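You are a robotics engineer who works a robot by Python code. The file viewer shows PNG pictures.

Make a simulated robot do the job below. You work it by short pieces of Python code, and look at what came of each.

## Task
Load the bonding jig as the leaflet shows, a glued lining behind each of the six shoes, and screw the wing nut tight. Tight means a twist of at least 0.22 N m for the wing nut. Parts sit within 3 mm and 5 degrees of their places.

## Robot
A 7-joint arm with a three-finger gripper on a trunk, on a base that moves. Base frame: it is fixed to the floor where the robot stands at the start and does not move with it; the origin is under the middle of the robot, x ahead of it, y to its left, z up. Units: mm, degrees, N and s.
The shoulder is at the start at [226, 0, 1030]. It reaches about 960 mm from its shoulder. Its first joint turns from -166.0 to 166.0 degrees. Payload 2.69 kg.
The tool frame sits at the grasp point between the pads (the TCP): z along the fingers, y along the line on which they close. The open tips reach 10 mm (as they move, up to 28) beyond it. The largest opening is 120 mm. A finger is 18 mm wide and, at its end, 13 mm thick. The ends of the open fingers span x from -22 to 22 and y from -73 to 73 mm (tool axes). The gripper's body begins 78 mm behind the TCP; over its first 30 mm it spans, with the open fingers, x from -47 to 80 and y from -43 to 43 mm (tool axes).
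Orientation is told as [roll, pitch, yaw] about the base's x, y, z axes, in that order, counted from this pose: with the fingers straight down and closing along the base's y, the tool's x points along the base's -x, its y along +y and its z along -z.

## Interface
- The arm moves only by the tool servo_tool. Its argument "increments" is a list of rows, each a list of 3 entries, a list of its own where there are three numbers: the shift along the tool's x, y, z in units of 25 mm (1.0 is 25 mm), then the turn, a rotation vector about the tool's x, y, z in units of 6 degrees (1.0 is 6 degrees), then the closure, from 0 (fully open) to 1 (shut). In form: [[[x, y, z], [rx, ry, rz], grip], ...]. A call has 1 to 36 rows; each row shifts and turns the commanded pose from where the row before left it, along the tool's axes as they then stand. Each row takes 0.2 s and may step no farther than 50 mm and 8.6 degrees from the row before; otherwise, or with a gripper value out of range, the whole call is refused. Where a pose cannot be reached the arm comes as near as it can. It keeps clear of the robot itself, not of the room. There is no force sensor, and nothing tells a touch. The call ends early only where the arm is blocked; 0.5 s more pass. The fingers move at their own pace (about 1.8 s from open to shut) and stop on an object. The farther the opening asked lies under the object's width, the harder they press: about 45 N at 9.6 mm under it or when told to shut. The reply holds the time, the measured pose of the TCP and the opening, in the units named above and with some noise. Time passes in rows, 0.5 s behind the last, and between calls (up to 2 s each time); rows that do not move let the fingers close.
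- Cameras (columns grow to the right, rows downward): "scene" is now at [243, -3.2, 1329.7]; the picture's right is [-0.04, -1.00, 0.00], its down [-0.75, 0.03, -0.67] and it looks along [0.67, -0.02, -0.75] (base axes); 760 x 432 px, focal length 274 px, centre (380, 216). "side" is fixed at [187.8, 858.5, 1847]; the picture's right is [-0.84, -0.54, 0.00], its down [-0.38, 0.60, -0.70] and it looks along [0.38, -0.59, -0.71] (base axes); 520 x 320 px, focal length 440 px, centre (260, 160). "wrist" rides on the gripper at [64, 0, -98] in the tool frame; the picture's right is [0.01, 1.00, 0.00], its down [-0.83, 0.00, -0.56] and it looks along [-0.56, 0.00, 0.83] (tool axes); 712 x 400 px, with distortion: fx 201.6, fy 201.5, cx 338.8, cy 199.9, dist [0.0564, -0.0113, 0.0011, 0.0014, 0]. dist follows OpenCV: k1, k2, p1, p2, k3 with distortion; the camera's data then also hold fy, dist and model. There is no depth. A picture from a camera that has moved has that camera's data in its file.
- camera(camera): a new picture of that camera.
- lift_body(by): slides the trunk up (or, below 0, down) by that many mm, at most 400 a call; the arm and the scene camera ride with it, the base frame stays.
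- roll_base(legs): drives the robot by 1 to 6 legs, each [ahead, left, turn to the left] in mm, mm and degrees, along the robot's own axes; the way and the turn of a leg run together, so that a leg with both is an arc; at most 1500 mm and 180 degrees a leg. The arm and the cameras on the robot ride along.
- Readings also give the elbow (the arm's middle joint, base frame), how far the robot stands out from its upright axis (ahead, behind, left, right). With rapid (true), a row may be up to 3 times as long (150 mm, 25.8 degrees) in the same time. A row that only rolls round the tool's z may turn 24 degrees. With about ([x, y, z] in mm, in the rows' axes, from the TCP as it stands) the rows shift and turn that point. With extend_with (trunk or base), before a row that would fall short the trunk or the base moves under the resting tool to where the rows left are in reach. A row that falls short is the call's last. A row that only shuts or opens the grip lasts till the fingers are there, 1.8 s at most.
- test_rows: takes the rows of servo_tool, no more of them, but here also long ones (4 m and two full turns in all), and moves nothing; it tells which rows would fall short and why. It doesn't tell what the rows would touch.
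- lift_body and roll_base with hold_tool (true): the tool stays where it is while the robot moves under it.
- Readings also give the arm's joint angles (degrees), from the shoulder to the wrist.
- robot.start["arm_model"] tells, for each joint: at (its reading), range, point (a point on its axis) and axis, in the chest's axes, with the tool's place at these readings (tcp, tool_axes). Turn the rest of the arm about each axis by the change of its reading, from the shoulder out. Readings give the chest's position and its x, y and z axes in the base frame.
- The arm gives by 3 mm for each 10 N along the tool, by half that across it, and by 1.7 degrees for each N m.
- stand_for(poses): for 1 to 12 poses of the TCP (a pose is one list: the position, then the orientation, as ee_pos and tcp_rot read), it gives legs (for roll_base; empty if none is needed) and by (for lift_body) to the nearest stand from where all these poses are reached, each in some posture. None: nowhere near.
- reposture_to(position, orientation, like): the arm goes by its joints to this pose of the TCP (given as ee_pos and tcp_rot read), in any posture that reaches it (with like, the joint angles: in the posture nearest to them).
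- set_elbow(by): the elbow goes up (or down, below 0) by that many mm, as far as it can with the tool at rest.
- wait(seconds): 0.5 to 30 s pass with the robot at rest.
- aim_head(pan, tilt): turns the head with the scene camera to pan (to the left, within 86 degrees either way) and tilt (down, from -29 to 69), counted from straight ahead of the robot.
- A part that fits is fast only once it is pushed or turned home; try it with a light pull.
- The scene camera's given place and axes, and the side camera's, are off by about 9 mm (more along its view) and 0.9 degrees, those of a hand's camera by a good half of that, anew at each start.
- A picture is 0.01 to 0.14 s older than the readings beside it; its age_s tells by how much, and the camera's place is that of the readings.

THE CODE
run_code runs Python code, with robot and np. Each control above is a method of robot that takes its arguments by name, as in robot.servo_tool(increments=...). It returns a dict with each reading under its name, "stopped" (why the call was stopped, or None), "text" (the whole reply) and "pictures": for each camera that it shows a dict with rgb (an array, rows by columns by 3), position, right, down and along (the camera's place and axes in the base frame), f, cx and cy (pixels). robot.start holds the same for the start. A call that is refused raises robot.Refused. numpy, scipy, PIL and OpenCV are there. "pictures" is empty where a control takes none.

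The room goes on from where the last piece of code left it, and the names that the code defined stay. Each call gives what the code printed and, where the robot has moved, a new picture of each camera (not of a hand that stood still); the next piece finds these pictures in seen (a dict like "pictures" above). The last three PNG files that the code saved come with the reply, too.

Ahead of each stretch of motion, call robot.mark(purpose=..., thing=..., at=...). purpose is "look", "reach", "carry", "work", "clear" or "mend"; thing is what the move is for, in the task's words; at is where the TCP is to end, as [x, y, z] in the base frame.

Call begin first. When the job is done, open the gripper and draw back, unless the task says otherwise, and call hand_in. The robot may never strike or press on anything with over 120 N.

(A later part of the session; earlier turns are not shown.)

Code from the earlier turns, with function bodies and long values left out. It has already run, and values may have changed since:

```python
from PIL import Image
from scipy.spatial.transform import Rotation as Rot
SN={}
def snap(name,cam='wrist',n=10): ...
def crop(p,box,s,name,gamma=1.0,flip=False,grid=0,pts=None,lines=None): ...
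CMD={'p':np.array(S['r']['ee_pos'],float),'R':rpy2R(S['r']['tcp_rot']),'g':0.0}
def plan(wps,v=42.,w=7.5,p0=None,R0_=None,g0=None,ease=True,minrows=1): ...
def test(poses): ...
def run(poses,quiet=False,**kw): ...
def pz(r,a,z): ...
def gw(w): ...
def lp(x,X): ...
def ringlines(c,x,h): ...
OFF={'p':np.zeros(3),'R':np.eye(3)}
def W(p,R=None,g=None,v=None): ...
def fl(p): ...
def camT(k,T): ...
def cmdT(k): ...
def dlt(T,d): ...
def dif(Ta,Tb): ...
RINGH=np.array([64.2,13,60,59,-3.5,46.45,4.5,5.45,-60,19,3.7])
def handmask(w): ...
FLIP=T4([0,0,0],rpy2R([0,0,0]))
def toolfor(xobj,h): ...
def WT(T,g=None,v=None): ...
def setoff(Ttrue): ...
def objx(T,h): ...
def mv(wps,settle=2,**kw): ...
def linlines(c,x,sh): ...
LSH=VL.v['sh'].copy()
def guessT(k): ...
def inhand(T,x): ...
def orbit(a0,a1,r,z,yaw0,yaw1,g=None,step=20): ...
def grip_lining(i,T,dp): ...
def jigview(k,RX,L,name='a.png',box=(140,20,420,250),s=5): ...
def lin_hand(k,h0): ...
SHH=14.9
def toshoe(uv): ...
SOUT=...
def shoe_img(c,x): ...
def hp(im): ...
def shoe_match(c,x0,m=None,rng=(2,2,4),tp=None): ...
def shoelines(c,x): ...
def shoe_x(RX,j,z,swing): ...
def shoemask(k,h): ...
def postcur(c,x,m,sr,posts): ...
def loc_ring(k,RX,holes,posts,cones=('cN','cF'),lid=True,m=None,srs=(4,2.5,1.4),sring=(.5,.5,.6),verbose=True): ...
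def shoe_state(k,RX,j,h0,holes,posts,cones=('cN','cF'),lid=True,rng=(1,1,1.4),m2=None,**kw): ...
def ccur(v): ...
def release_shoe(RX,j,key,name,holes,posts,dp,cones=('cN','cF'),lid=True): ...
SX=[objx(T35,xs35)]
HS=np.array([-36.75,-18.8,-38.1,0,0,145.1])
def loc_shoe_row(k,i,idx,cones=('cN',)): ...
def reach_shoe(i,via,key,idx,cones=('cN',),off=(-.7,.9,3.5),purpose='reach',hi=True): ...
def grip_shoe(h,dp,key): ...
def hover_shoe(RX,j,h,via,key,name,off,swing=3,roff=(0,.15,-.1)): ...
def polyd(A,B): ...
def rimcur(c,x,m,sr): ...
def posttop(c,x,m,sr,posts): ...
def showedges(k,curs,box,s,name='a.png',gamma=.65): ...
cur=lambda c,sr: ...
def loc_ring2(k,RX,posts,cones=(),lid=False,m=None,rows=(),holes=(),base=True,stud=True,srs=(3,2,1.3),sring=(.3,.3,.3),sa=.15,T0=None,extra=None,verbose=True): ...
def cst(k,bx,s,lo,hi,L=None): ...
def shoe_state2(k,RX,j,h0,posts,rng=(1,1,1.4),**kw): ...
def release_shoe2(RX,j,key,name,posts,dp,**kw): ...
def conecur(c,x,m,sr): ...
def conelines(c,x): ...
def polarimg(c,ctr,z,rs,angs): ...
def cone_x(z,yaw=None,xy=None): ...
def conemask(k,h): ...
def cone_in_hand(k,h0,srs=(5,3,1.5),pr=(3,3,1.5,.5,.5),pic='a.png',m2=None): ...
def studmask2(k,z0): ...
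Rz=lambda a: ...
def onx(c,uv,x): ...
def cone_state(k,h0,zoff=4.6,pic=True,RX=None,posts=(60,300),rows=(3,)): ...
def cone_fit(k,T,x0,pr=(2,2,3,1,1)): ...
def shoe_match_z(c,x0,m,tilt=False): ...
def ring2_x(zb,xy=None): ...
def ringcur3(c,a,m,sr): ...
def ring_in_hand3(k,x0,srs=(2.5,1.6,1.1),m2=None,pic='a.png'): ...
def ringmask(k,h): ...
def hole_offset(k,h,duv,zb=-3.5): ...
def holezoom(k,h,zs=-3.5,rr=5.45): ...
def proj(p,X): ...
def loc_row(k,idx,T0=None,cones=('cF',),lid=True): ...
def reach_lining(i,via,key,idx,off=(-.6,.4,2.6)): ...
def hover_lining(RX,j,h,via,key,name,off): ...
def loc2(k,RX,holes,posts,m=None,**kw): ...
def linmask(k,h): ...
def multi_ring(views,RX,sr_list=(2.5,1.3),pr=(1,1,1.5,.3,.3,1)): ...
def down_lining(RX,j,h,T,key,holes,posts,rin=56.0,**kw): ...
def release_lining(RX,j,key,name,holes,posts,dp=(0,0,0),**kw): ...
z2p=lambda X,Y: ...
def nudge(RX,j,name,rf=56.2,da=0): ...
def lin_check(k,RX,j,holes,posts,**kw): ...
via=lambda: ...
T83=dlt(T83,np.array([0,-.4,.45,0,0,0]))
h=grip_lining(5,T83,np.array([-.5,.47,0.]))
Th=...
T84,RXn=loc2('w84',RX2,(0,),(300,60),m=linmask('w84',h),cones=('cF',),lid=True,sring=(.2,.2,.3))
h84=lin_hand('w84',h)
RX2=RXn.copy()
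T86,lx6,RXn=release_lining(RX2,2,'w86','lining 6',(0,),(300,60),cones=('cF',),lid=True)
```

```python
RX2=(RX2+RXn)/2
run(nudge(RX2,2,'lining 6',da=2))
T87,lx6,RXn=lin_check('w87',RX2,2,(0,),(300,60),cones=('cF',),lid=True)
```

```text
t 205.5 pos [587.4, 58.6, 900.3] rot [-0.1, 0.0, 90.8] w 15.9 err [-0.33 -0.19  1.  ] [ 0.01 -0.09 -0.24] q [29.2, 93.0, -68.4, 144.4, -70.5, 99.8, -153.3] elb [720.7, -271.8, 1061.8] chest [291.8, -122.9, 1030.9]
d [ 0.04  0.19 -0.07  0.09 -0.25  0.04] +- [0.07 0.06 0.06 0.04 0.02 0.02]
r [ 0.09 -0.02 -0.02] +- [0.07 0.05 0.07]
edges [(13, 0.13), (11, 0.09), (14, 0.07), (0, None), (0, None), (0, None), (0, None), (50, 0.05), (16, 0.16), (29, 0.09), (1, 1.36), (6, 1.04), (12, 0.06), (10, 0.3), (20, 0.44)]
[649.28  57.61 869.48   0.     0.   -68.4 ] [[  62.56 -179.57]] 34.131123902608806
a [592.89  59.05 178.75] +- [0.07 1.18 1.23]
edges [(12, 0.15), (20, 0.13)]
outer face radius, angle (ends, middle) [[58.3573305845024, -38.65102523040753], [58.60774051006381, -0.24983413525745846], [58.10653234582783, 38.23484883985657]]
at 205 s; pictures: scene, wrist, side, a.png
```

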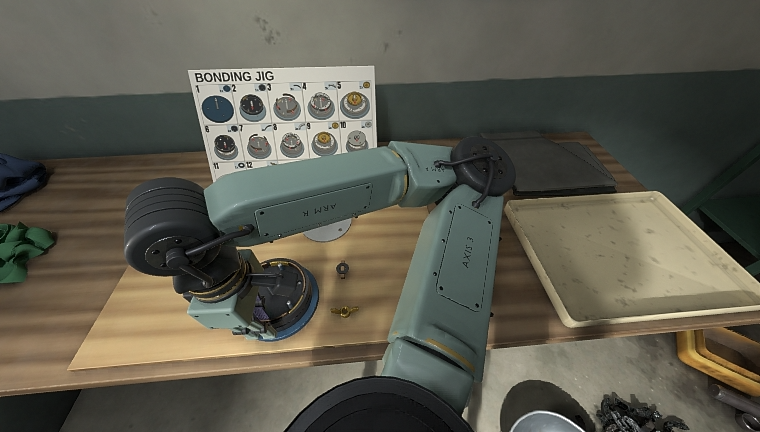

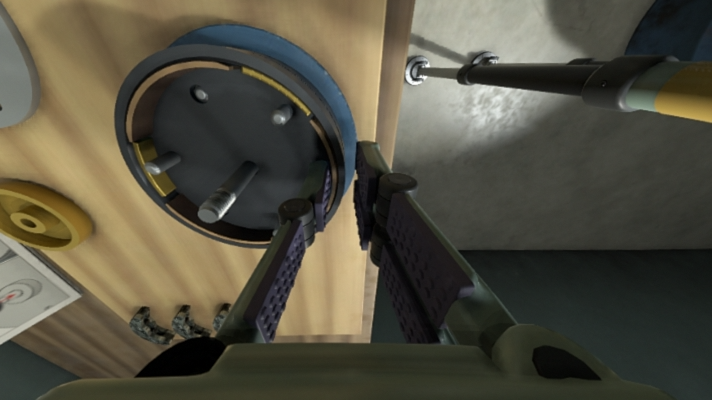

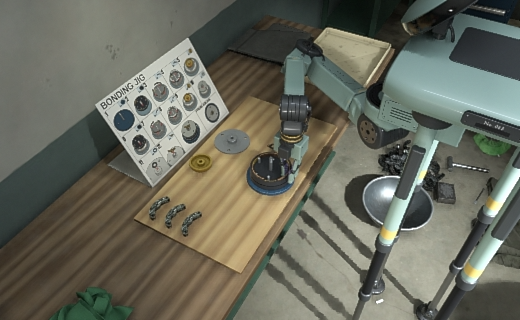

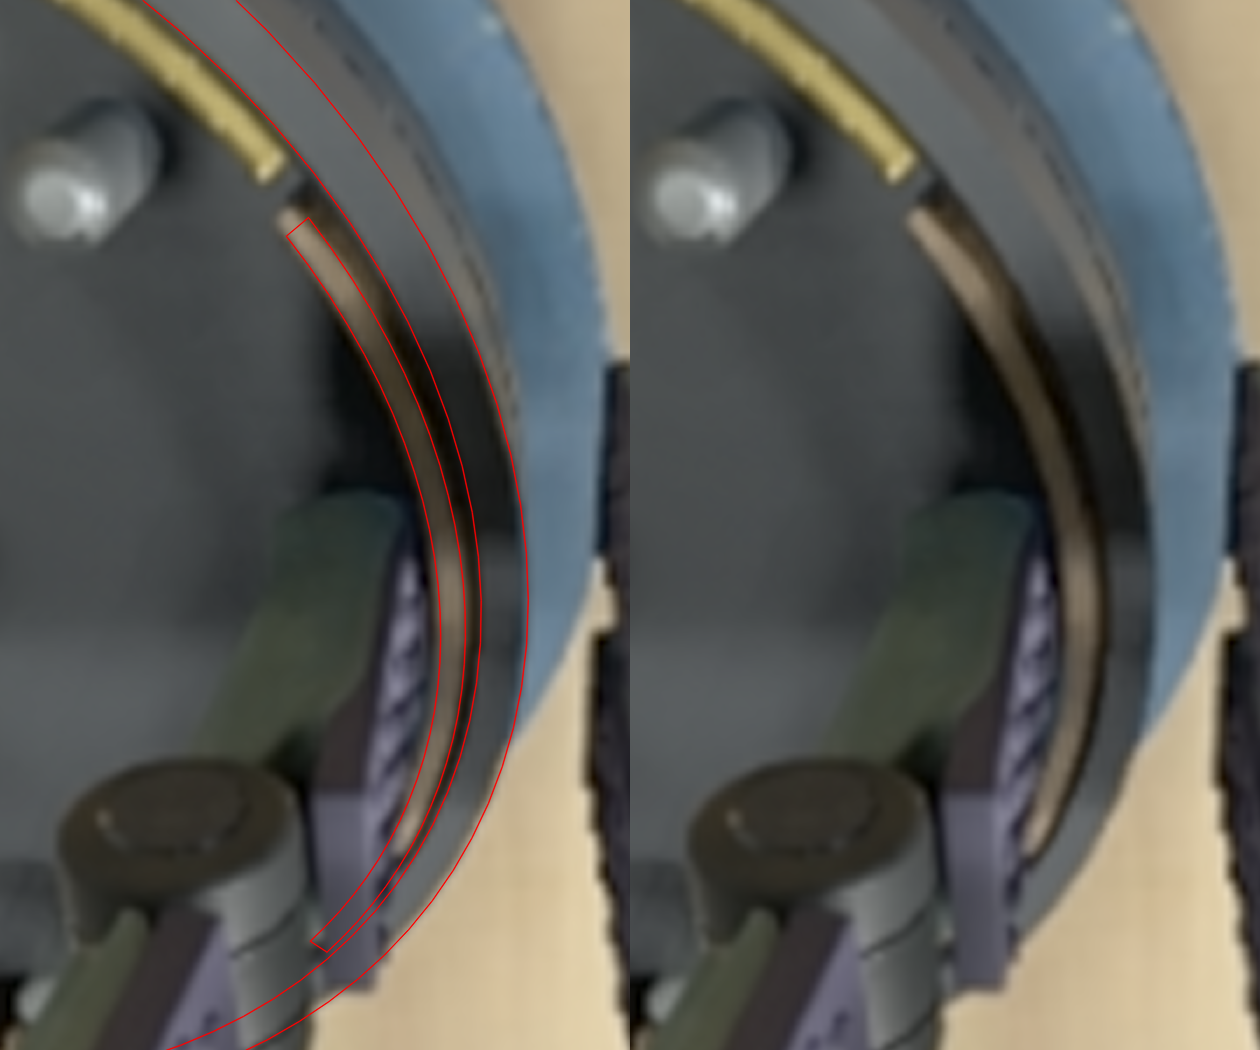

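```python
RX2=(RX2+RXn)/2; p0=CMD['p'].copy(); er=pz(1,180,0)
def reach_shoe(i,via,key,off=(-.3,.1,4.2)):
    Tg=toolfor(SX[i],HS); OFF['p']=np.array(off,float); OFF['R']=Rot.from_rotvec(np.radians([.1,.25,-.15])).as_matrix()
    robot.mark(purpose='reach',thing='shoe %d'%(i+1),at=fl(Tg[:3,3]))
    ps=plan(via()+[W(Tg[:3,3]+[0,-8,32],Tg[:3,:3],gw(29)),W(Tg[:3,3]+[0,0,17],Tg[:3,:3],gw(29),22),WT(Tg,gw(29),9)],v=38,w=8.4); test(ps); run(ps+[ps[-1]]*2)
    snap(key,n=12); T=guessT(key); print('T-cmd',dif(T,cmdT(key)))
    h0=inhand(T,SX[i]); h0[3:5]=0; c=camT(key,FLIP); m=handmask(29); h=shoe_match(c,h0,m=m,rng=(3,3,2.7)); d,sc=shoe_match_z(c,h,m); h=h+np.array([d[0],d[1],d[3],0,0,d[2]]); print('expected',h0,'found',h,sc)
    crop(SN[key],(280,85,400,240),5,'a.png',gamma=.7,lines=shoelines(c,h)); setoff(T)
    dp=T[:3,:3]@FLIP[:3,:3].T@(h-HS)[:3]; print('shift',dp); return T,h,dp,sc
via=lambda:[(p0-1.5*er+[0,0,2],None,gw(16),3),(p0-1.5*er+[0,0,30],None,gw(16),18),W([592,100,938],[0,0,65],gw(20)),W([650,200,935],[0,0,-5],gw(29)),W([735,295,915],[0,0,-75],gw(29))]
T88,h88,dp,sc=reach_shoe(3,via,'w88')
```

```text
29 rows: every row is in reach
t 211.7 pos [757.9, 326.0, 866.7] rot [0.2, -0.1, -93.0] w 28.7 err [-0.24 -1.22  0.19] [-0.01  0.06  0.05] q [-9.4, 105.5, -96.8, 83.1, -73.9, 85.5, 3.9] elb [729.8, -31.2, 1124.0] chest [291.6, -124.5, 1030.2]
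T-cmd [-0.06  0.2   3.91 -0.03  0.21 -0.04]
shoe match 0.91 [-35.34 -19.18 -37.72   0.     0.   144.93]
expected [-36.76 -18.99 -37.72   0.     0.   144.99] found [-35.31 -19.18 -37.76   0.     0.   144.94] 0.9059902801236865
shift [-0.46 -1.42  0.34]
at 212 s; pictures: scene, wrist, side, a.png
```

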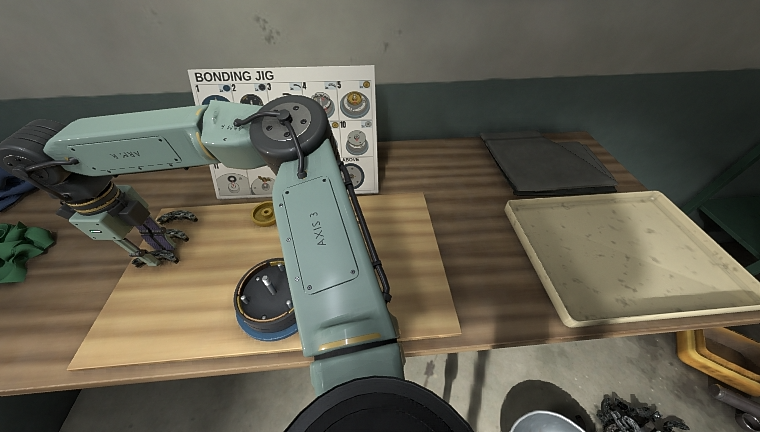

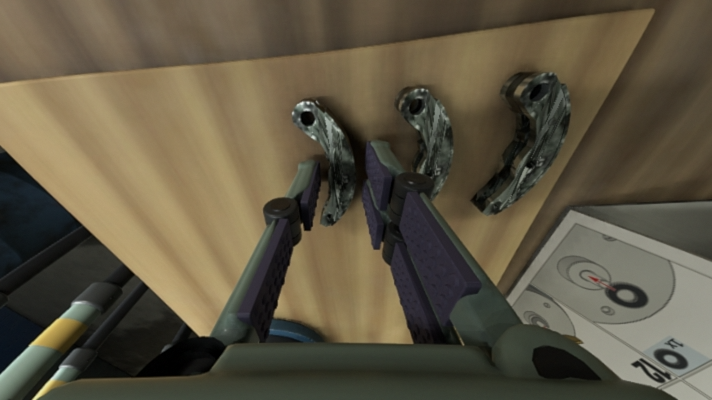

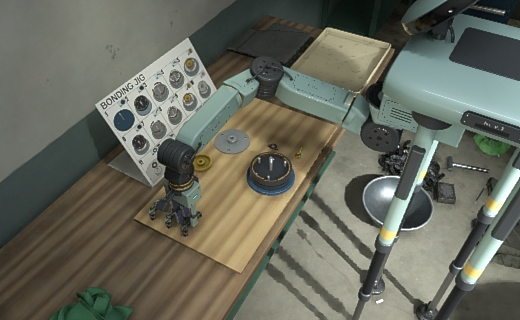

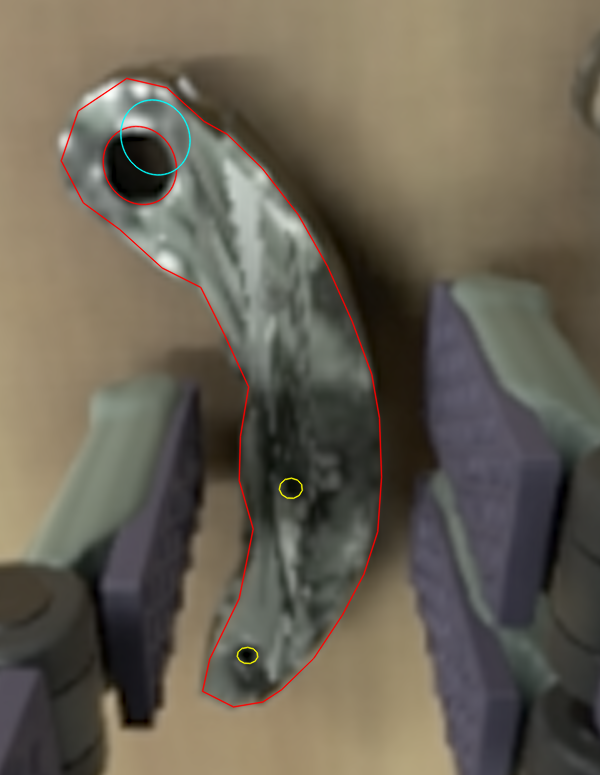

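```python
assert sc>.8
h89=grip_shoe(h88,dp,'w89')
Th=hover_shoe(RX2,1,h89,lambda:[W([740,270,920],[0,0,-78]),W([695,150,940],[0,0,-44])],'w90','shoe 4',(-1.3,-.4,4.6),swing=2)
T90,RXn,h90,e90=shoe_state2('w90',RX2,1,h89,(300,),holes=(240,),cones=('cF',),lid=True)
```

```text
t 213.0 pos [757.4, 325.3, 867.3] rot [0.2, -0.1, -93.0] w 17.2 err [-0.28 -0.5   0.79] [-0.01  0.06  0.05] q [-9.1, 105.6, -96.7, 83.5, -73.9, 85.5, 4.0] elb [728.5, -33.6, 1122.3] chest [291.5, -124.5, 1030.2]
shoe match 0.91 [-37.23 -18.9  -37.76   0.     0.   145.26]
[673.4   94.47 929.74] [  0.     0.   -35.65]
13 rows: every row is in reach
t 216.1 pos [675.2, 92.7, 928.1] rot [-0.1, -0.1, -35.5] w 17.2 err [ 0.5  -2.17  2.96] [-0.14  0.13  0.05] q [29.8, 105.1, -74.4, 127.7, -68.5, 92.8, -44.0] elb [709.2, -263.3, 1132.6] chest [291.6, -124.4, 1030.2]
shoe match 0.91 [-37.28 -18.87 -37.76   0.     0.   145.2 ]
d [-0.15 -0.77 -0.33 -0.08 -0.15  0.04] +- [0.08 0.07 0.08 0.04 0.02 0.04]
r [-0.41 -0.29  0.02] +- [0.05 0.05 0.1 ]
edges [(0, None), (0, None), (0, None), (22, 0.07), (10, 0.14), (1, 0.08), (0, None), (38, 0.05), (23, 0.07), (25, 0.11), (9, 0.45), (9, 0.1), (9, 0.21), (25, 0.1)]
ring [648.83  57.33 869.48   0.     0.   -68.38] eye-post [ 0.49 -0.94 23.02 -0.21 -0.08 -1.97] T-cmd [-1.25 -1.48  5.2  -0.21  0.07  0.01]
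at 216 s; pictures: scene, wrist, side, a.png
```

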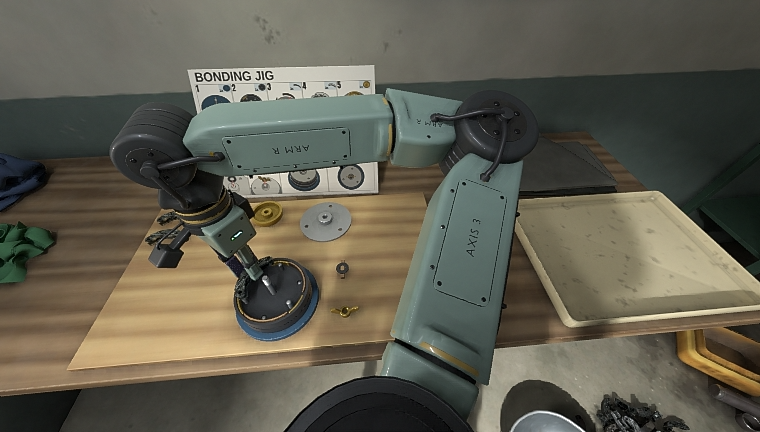

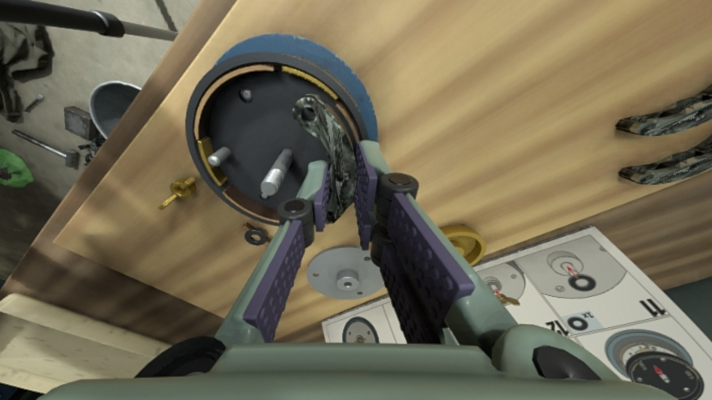

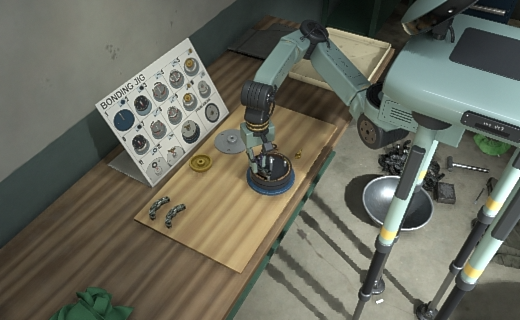

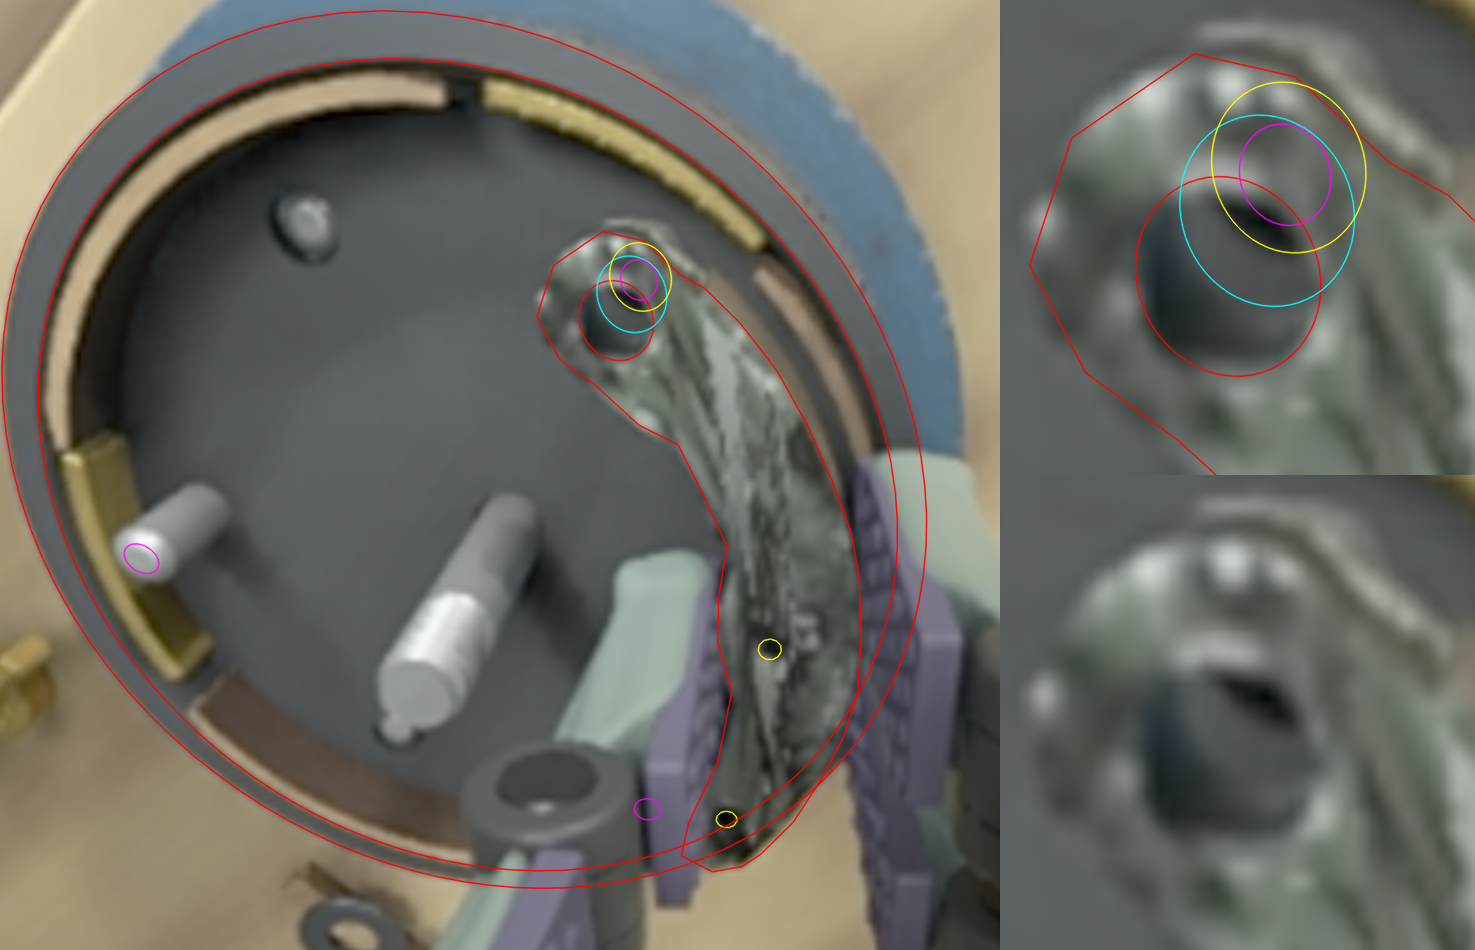

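```python
RX2=RXn.copy()
mv([WT(toolfor(shoe_x(RX2,1,21,2),h90),None,3),WT(toolfor(shoe_x(RX2,1,15.8,2),h90),None,3)])
snap('w91',n=14)
T91,RXn,h91,e91=shoe_state2('w91',RX2,1,h90,(300,),holes=(240,),cones=('cF',),lid=True)
c=camT('w91',T91); x=objx(T91,h91)
crop(SN['w91'],(300,85,370,160),12,'b.png',gamma=.6,lines=[(proj(c,lp(x,SOUT-[0,0,SHH])),(0,255,255))]);
```

```text
t 217.6 pos [673.1, 95.3, 919.5] rot [0.3, 0.2, -35.4] w 17.2 err [-1.16 -0.35  1.66] [0.15 0.06 0.18] q [29.8, 104.5, -75.3, 128.4, -69.7, 91.8, -43.6] elb [708.8, -265.6, 1130.0] chest [291.6, -124.4, 1030.1]
shoe match 0.91 [-37.18 -18.9  -37.76   0.     0.   145.28]
d [ 0.17 -0.48 -0.9   0.06 -0.19  0.01] +- [0.07 0.06 0.08 0.04 0.02 0.04]
r [-0.04  0.09  0.03] +- [0.05 0.05 0.1 ]
edges [(0, None), (0, None), (0, None), (23, 0.08), (10, 0.15), (2, 0.1), (0, None), (38, 0.05), (21, 0.06), (24, 0.11), (9, 0.46), (10, 0.14), (10, 0.19), (24, 0.14)]
ring [648.79  57.42 869.48   0.     0.   -68.35] eye-post [-0.3   0.94 14.7   0.28 -0.13 -1.87] T-cmd [-1.75 -0.51  4.15  0.07 -0.06  0.09]
at 218 s; pictures: scene, wrist, side, a.png, b.png
```

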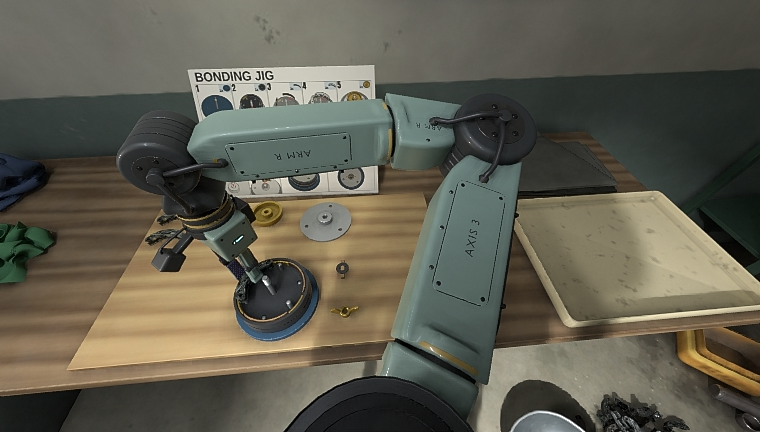

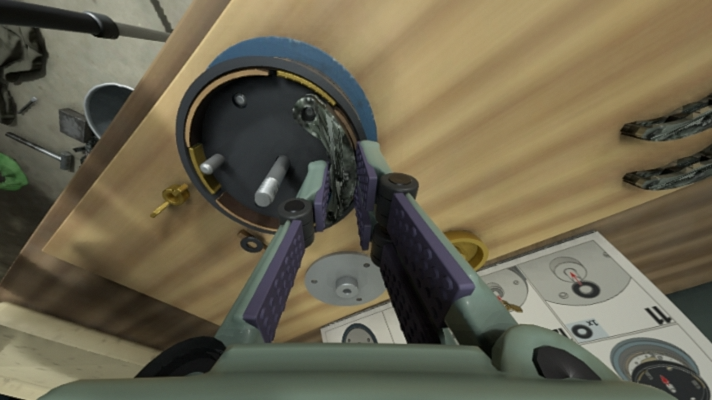

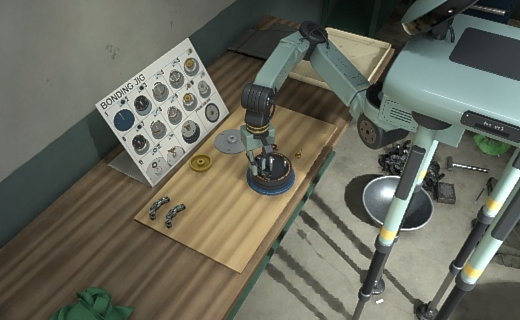

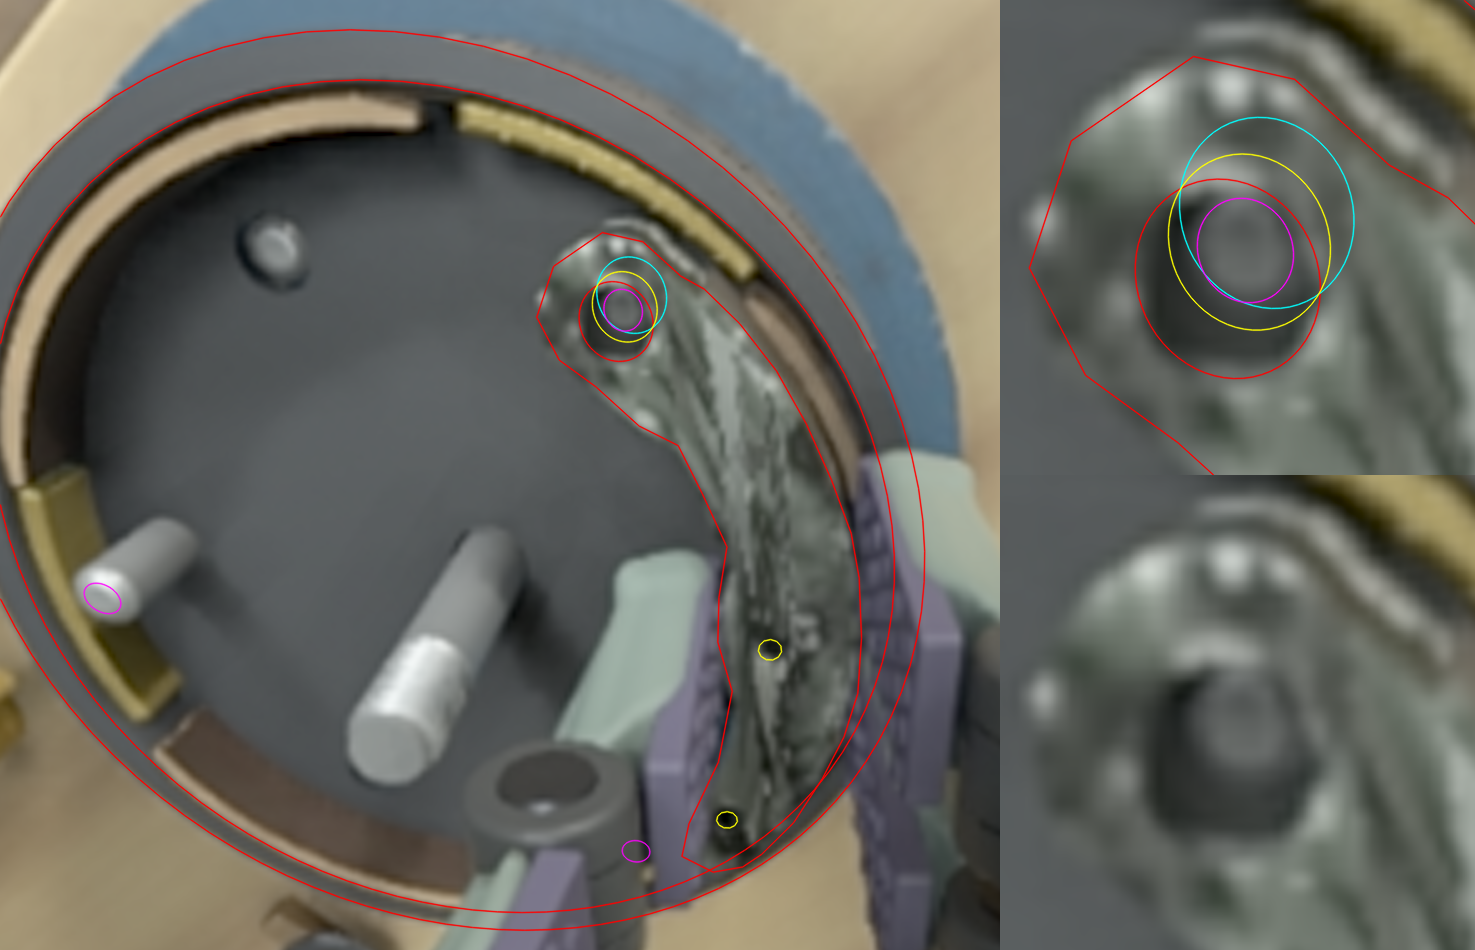

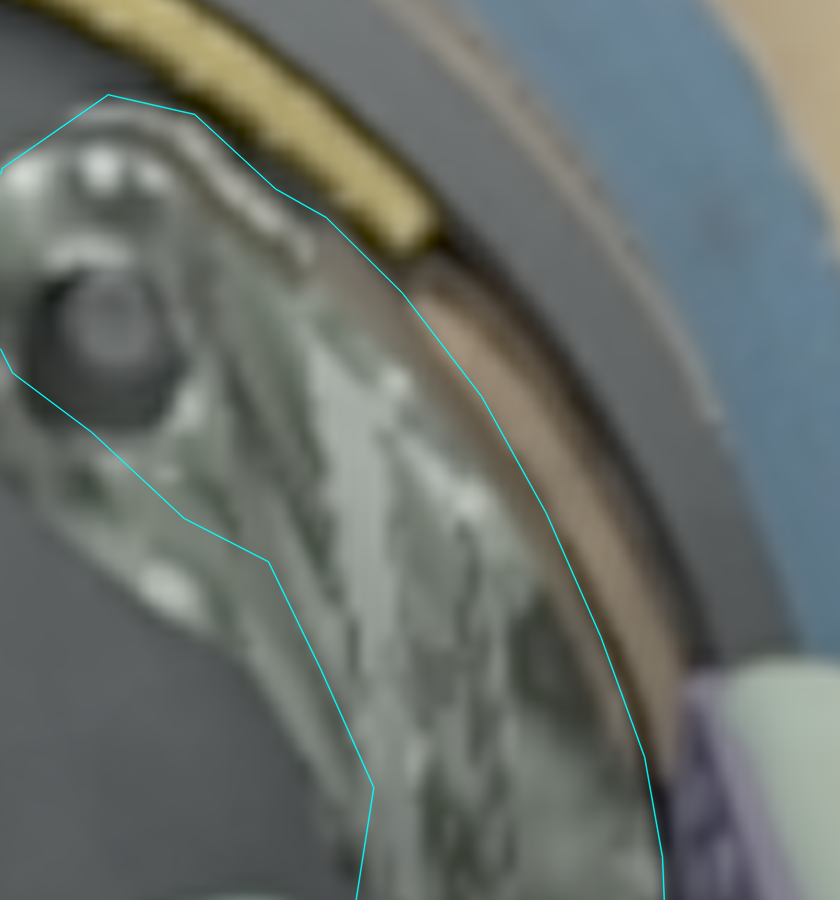

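```python
RX2=RXn.copy(); RXt=RX2+np.r_[pz(-.25,111.6,0),0,0,0]
mv([WT(toolfor(shoe_x(RXt,1,15.,2),h91),None,1.),WT(toolfor(shoe_x(RXt,1,11,1.8),h91),None,2.5),WT(toolfor(shoe_x(RX2,1,7.9,.2),h91),None,2.5)])
snap('w92',n=14)
T92,RXn,h92,e92=shoe_state2('w92',RX2,1,h91,(300,),holes=(240,),cones=('cF',),lid=True)
```

```text
t 219.5 pos [674.7, 96.4, 911.3] rot [-0.4, 0.3, -33.9] w 17.2 err [-0.1   0.3   0.32] [-0.09  0.41  0.01] q [29.2, 103.9, -76.4, 128.0, -70.2, 91.9, -45.2] elb [711.3, -262.9, 1123.8] chest [291.6, -124.5, 1030.1]
shoe match 0.91 [-37.19 -18.88 -37.76   0.     0.   145.26]
d [-0.04 -0.2   0.44 -0.07 -0.07  0.04] +- [0.07 0.05 0.06 0.04 0.02 0.04]
r [ 0.07  0.05 -0.09] +- [0.05 0.05 0.1 ]
edges [(0, None), (0, None), (0, None), (22, 0.08), (10, 0.17), (7, 0.09), (0, None), (42, 0.05), (20, 0.09), (23, 0.12), (9, 0.56), (10, 0.14), (10, 0.15), (24, 0.2)]
ring [648.86  57.47 869.48   0.     0.   -68.43] eye-post [-0.09  0.75  8.44 -0.22  0.35 -0.17] T-cmd [-1.47  0.41  4.46 -0.15  0.29  0.05]
at 220 s; pictures: scene, wrist, side, a.png
```

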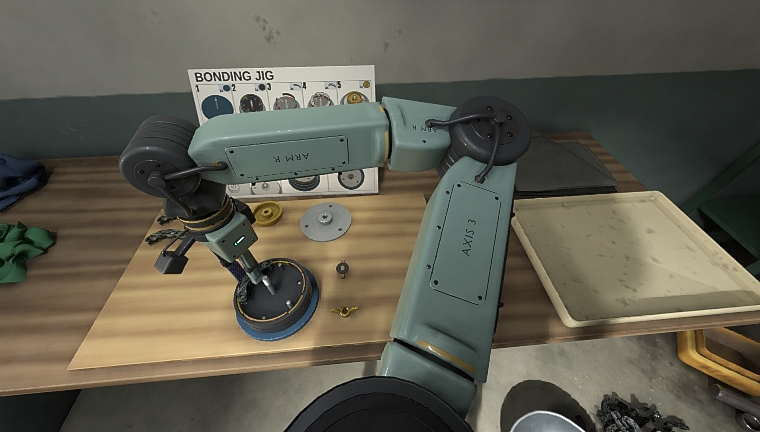

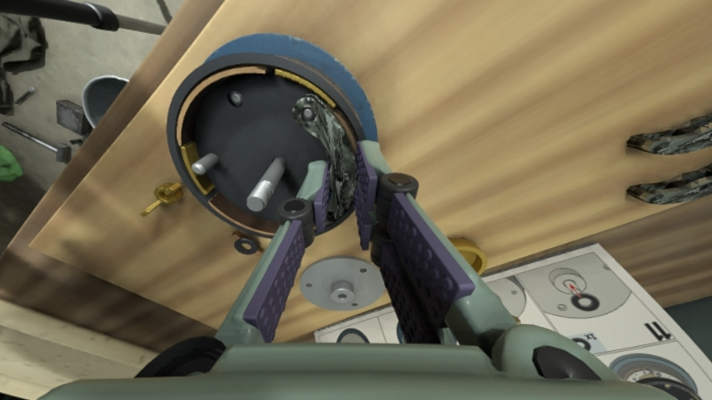

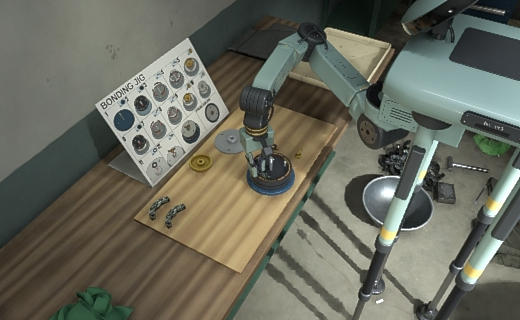

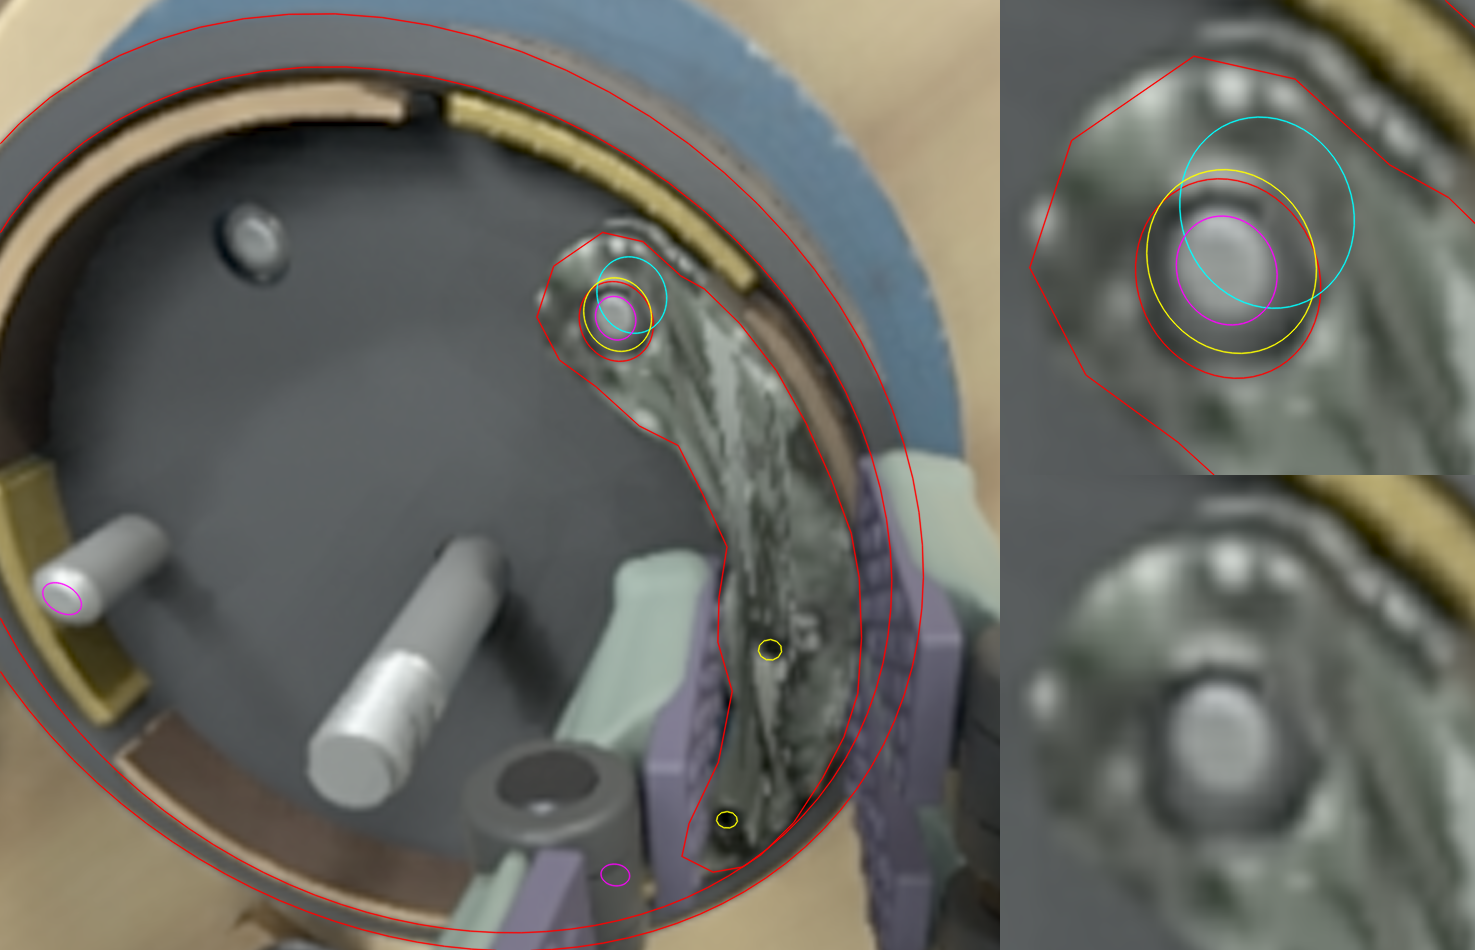

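```python
RX2=RXn.copy()
def release_shoe2(RX,j,key,name,posts,dp,**kw):
    p,R=CMD['p']+np.array(dp,float),CMD['R'].copy()
    robot.mark(purpose='clear',thing=name,at=fl(p+[0,0,25]))
    run(([(p,R,1.0)]*2 if np.any(dp) else [])+[(p,R,gw(21.5)),(p+[0,0,.6],R,gw(25.5)),(p+[0,0,.6],R,gw(25.5))])
    snap(key,n=14); x0=shoe_x(RX,j,1,0); T=guessT(key); m=shoemask(key,inhand(T,x0))
    T,RXn=loc_ring2(key,RX,posts,m=m,**kw); c=camT(key,T); hm=handmask(SN[key]['width']); x=shoe_match(c,shoe_x(RXn,j,1,0),m=hm,rng=(1,1,2.7)); d,sc=shoe_match_z(c,x,hm); x=x+[d[0],d[1],d[3],0,0,d[2]]
    e=x-shoe_x(RXn,j,1,0); print('shoe vs place',e,sc); L=shoelines(c,x)+ringlines(c,RXn,RINGH)[:2]
    a=crop(SN[key],(275,80,385,240),6,'a.png',gamma=.55,lines=L); b=crop(SN[key],(275,80,385,240),6,'a.png',gamma=.55); Image.fromarray(np.hstack([a,b])).save('a.png'); setoff(T); return T,RXn,x
T93,RXn,sx4=release_shoe2(RX2,1,'w93','shoe 4',(300,),(.1,-.65,-.7),holes=(240,),cones=('cF',),lid=True)
```

```text
t 221.0 pos [674.6, 93.8, 912.2] rot [-0.3, 0.2, -33.8] w 25.0 err [-0.3  -1.65  1.32] [-0.07  0.28  0.11] q [29.4, 103.9, -76.3, 128.2, -70.3, 91.9, -45.2] elb [712.7, -265.5, 1128.3] chest [291.5, -124.4, 1030.2]
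d [-0.17  0.05  0.02 -0.01 -0.2  -0.02] +- [0.07 0.05 0.05 0.04 0.02 0.03]
r [-0.08 -0.01 -0.02] +- [0.05 0.05 0.09]
edges [(0, None), (0, None), (0, None), (28, 0.08), (10, 0.13), (10, 0.17), (5, 0.09), (45, 0.06), (23, 0.08), (24, 0.08), (9, 0.53), (9, 0.07), (6, 0.11), (24, 0.16)]
shoe match 0.89 [631.82 100.54 870.48   0.     0.   111.19]
shoe vs place [ 0.09 -0.13  0.03  0.    0.   -0.34] 0.8857752255101794
at 221 s; pictures: scene, wrist, side, a.png
```

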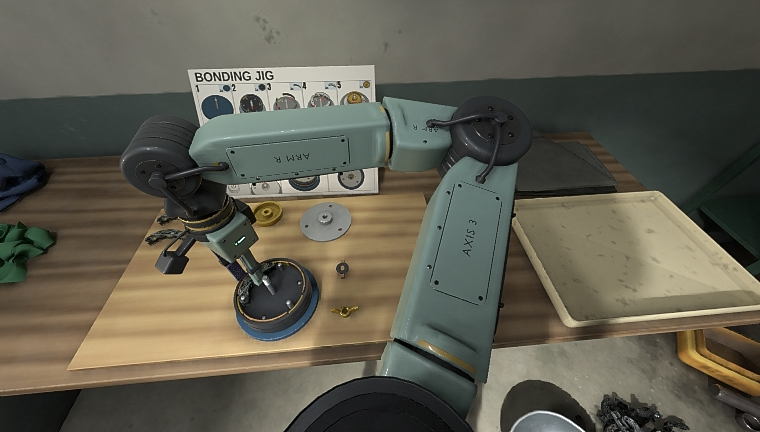

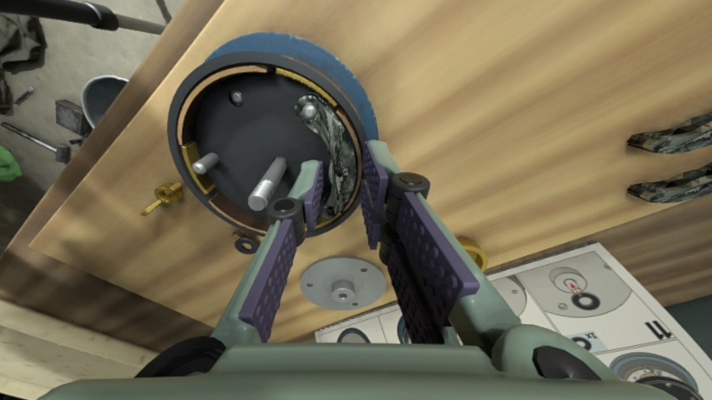

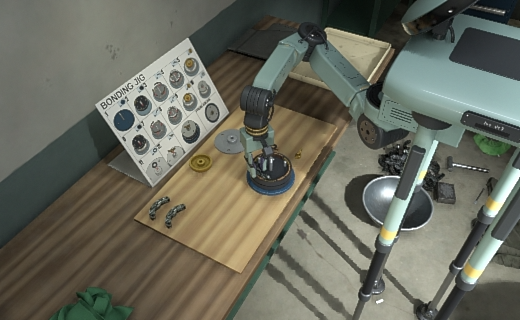

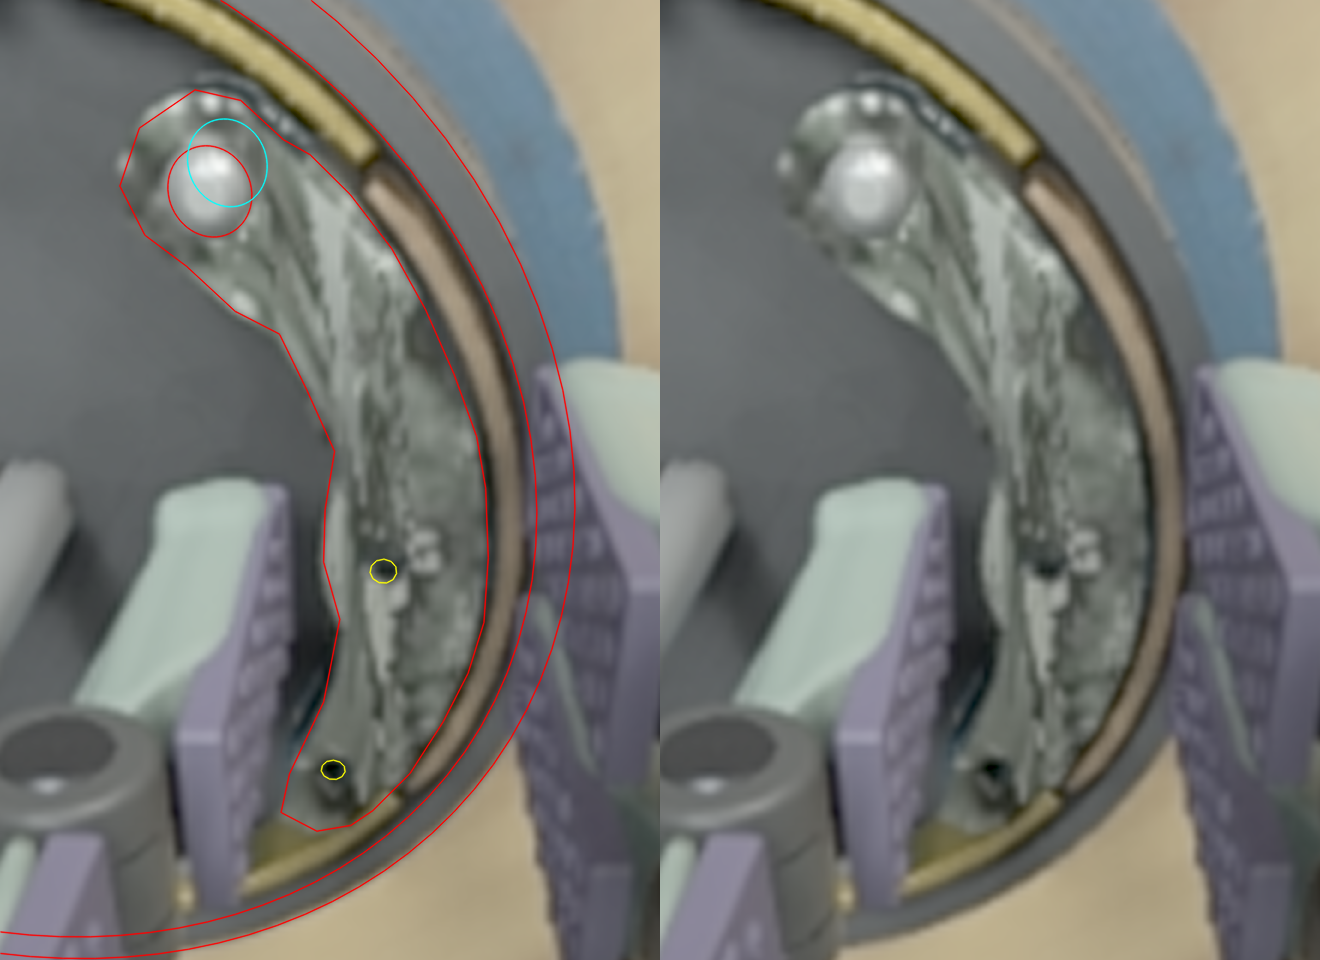

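```python
RX2=(RX2+RXn)/2; p0=CMD['p'].copy()
via=lambda:[(p0+[0,0,20],None,gw(27),14),(p0+[12,22,26],None,gw(29)),W([770,260,922],[0,0,-80],gw(29))]
T94,h94,dp,sc=reach_shoe(4,via,'w94',off=(.2,1.2,3.9))
```

```text
15 rows: every row is in reach
t 224.5 pos [814.7, 327.1, 867.6] rot [0.1, 0.2, -93.2] w 29.4 err [-0.18 -1.7   0.79] [ 0.29  0.14 -0.13] q [-10.7, 103.8, -97.5, 72.3, -74.7, 87.1, -5.0] elb [731.6, -23.2, 1110.1] chest [291.6, -124.4, 1030.2]
T-cmd [ 0.14  0.36  4.09  0.17  0.28 -0.18]
shoe match 0.9 [-37.5  -20.86 -38.34   0.     0.   145.15]
expected [-37.54 -18.79 -38.34   0.     0.   145.13] found [-37.52 -20.86 -38.3    0.     0.   145.15] 0.8991857886459461
shift [-2.02  0.88 -0.2 ]
at 225 s; pictures: scene, wrist, side, a.png
```

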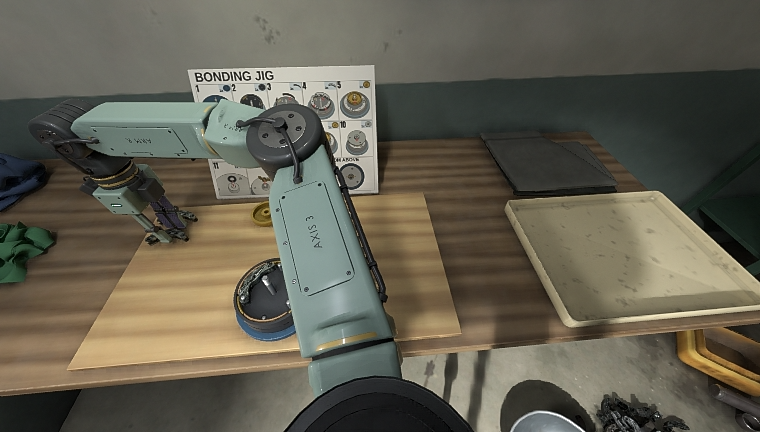

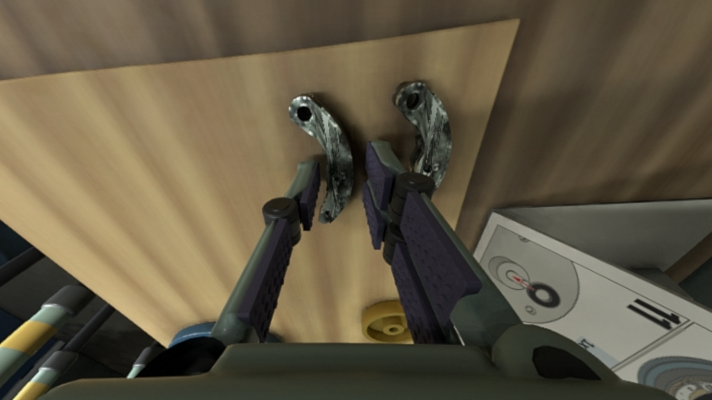

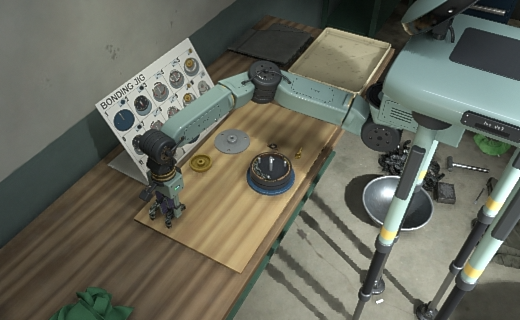

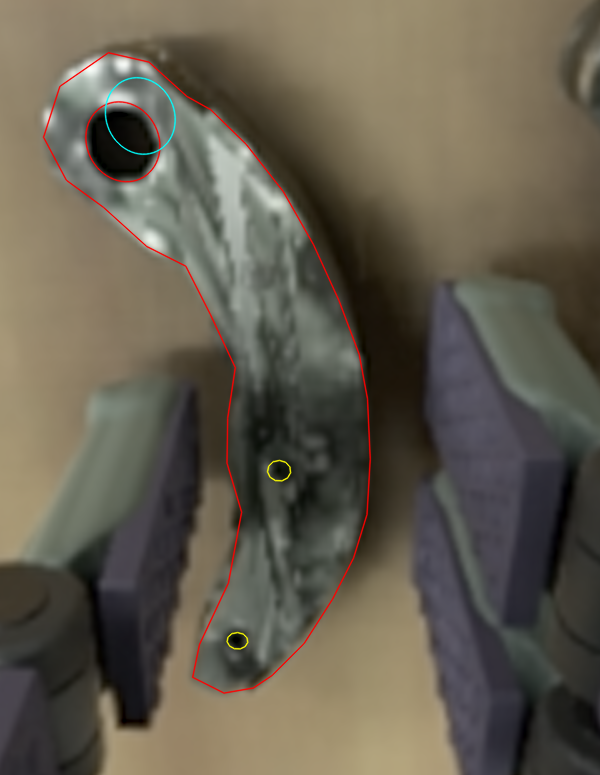

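```python
assert sc>.8
h95=grip_shoe(h94,dp,'w95')
Th=hover_shoe(RX2,2,h95,lambda:[W([770,270,922],[0,0,-62]),W([690,175,940],[0,0,-8])]+orbit(110,160,66,940,25,70),'w96','shoe 5',(-.6,-1.3,4.5),swing=2,roff=(0,.1,-.1))
T96,RXn,h96,e96=shoe_state2('w96',RX2,2,h95,(60,),holes=(0,),cones=('cF',),lid=True)
```

```text
t 225.6 pos [812.5, 328.0, 867.4] rot [0.1, 0.2, -93.2] w 17.2 err [-0.36 -1.68  0.59] [ 0.29  0.14 -0.13] q [-10.8, 103.8, -97.5, 72.6, -74.7, 87.1, -4.6] elb [729.7, -25.7, 1111.9] chest [291.5, -124.5, 1030.2]
shoe match 0.89 [-36.94 -18.63 -38.3    0.     0.   144.79]
[604.76  59.57 930.28] [ 0.    0.   84.77]
27 rows: every row is in reach
t 231.5 pos [604.3, 59.4, 927.2] rot [0.1, 0.3, 84.9] w 17.2 err [-1.06 -1.47  1.42] [-0.29  0.23  0.03] q [30.8, 98.0, -65.6, 140.0, -65.8, 99.3, -151.9] elb [715.0, -277.1, 1090.8] chest [292.1, -124.7, 1028.0]
shoe match 0.83 [-36.87 -18.64 -38.3    0.     0.   144.85]
d [ 0.04 -0.34 -0.17 -0.07 -0.22 -0.01] +- [0.05 0.06 0.07 0.03 0.02 0.01]
r [ 0.29  0.32 -0.07] +- [0.05 0.04 0.1 ]
edges [(29, 0.14), (20, 0.07), (14, 0.13), (14, 0.08), (0, None), (10, 0.05), (4, 0.74), (37, 0.05), (29, 0.11), (22, 0.14), (9, 0.62), (9, 0.1), (10, 0.08), (24, 0.13)]
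ring [649.11  57.79 869.48   0.     0.   -68.52] eye-post [-1.13 -1.66 22.72 -0.29 -0.05 -1.83] T-cmd [-1.56 -2.49  4.52 -0.29  0.05 -0.07]
at 232 s; pictures: scene, wrist, side, a.png
```

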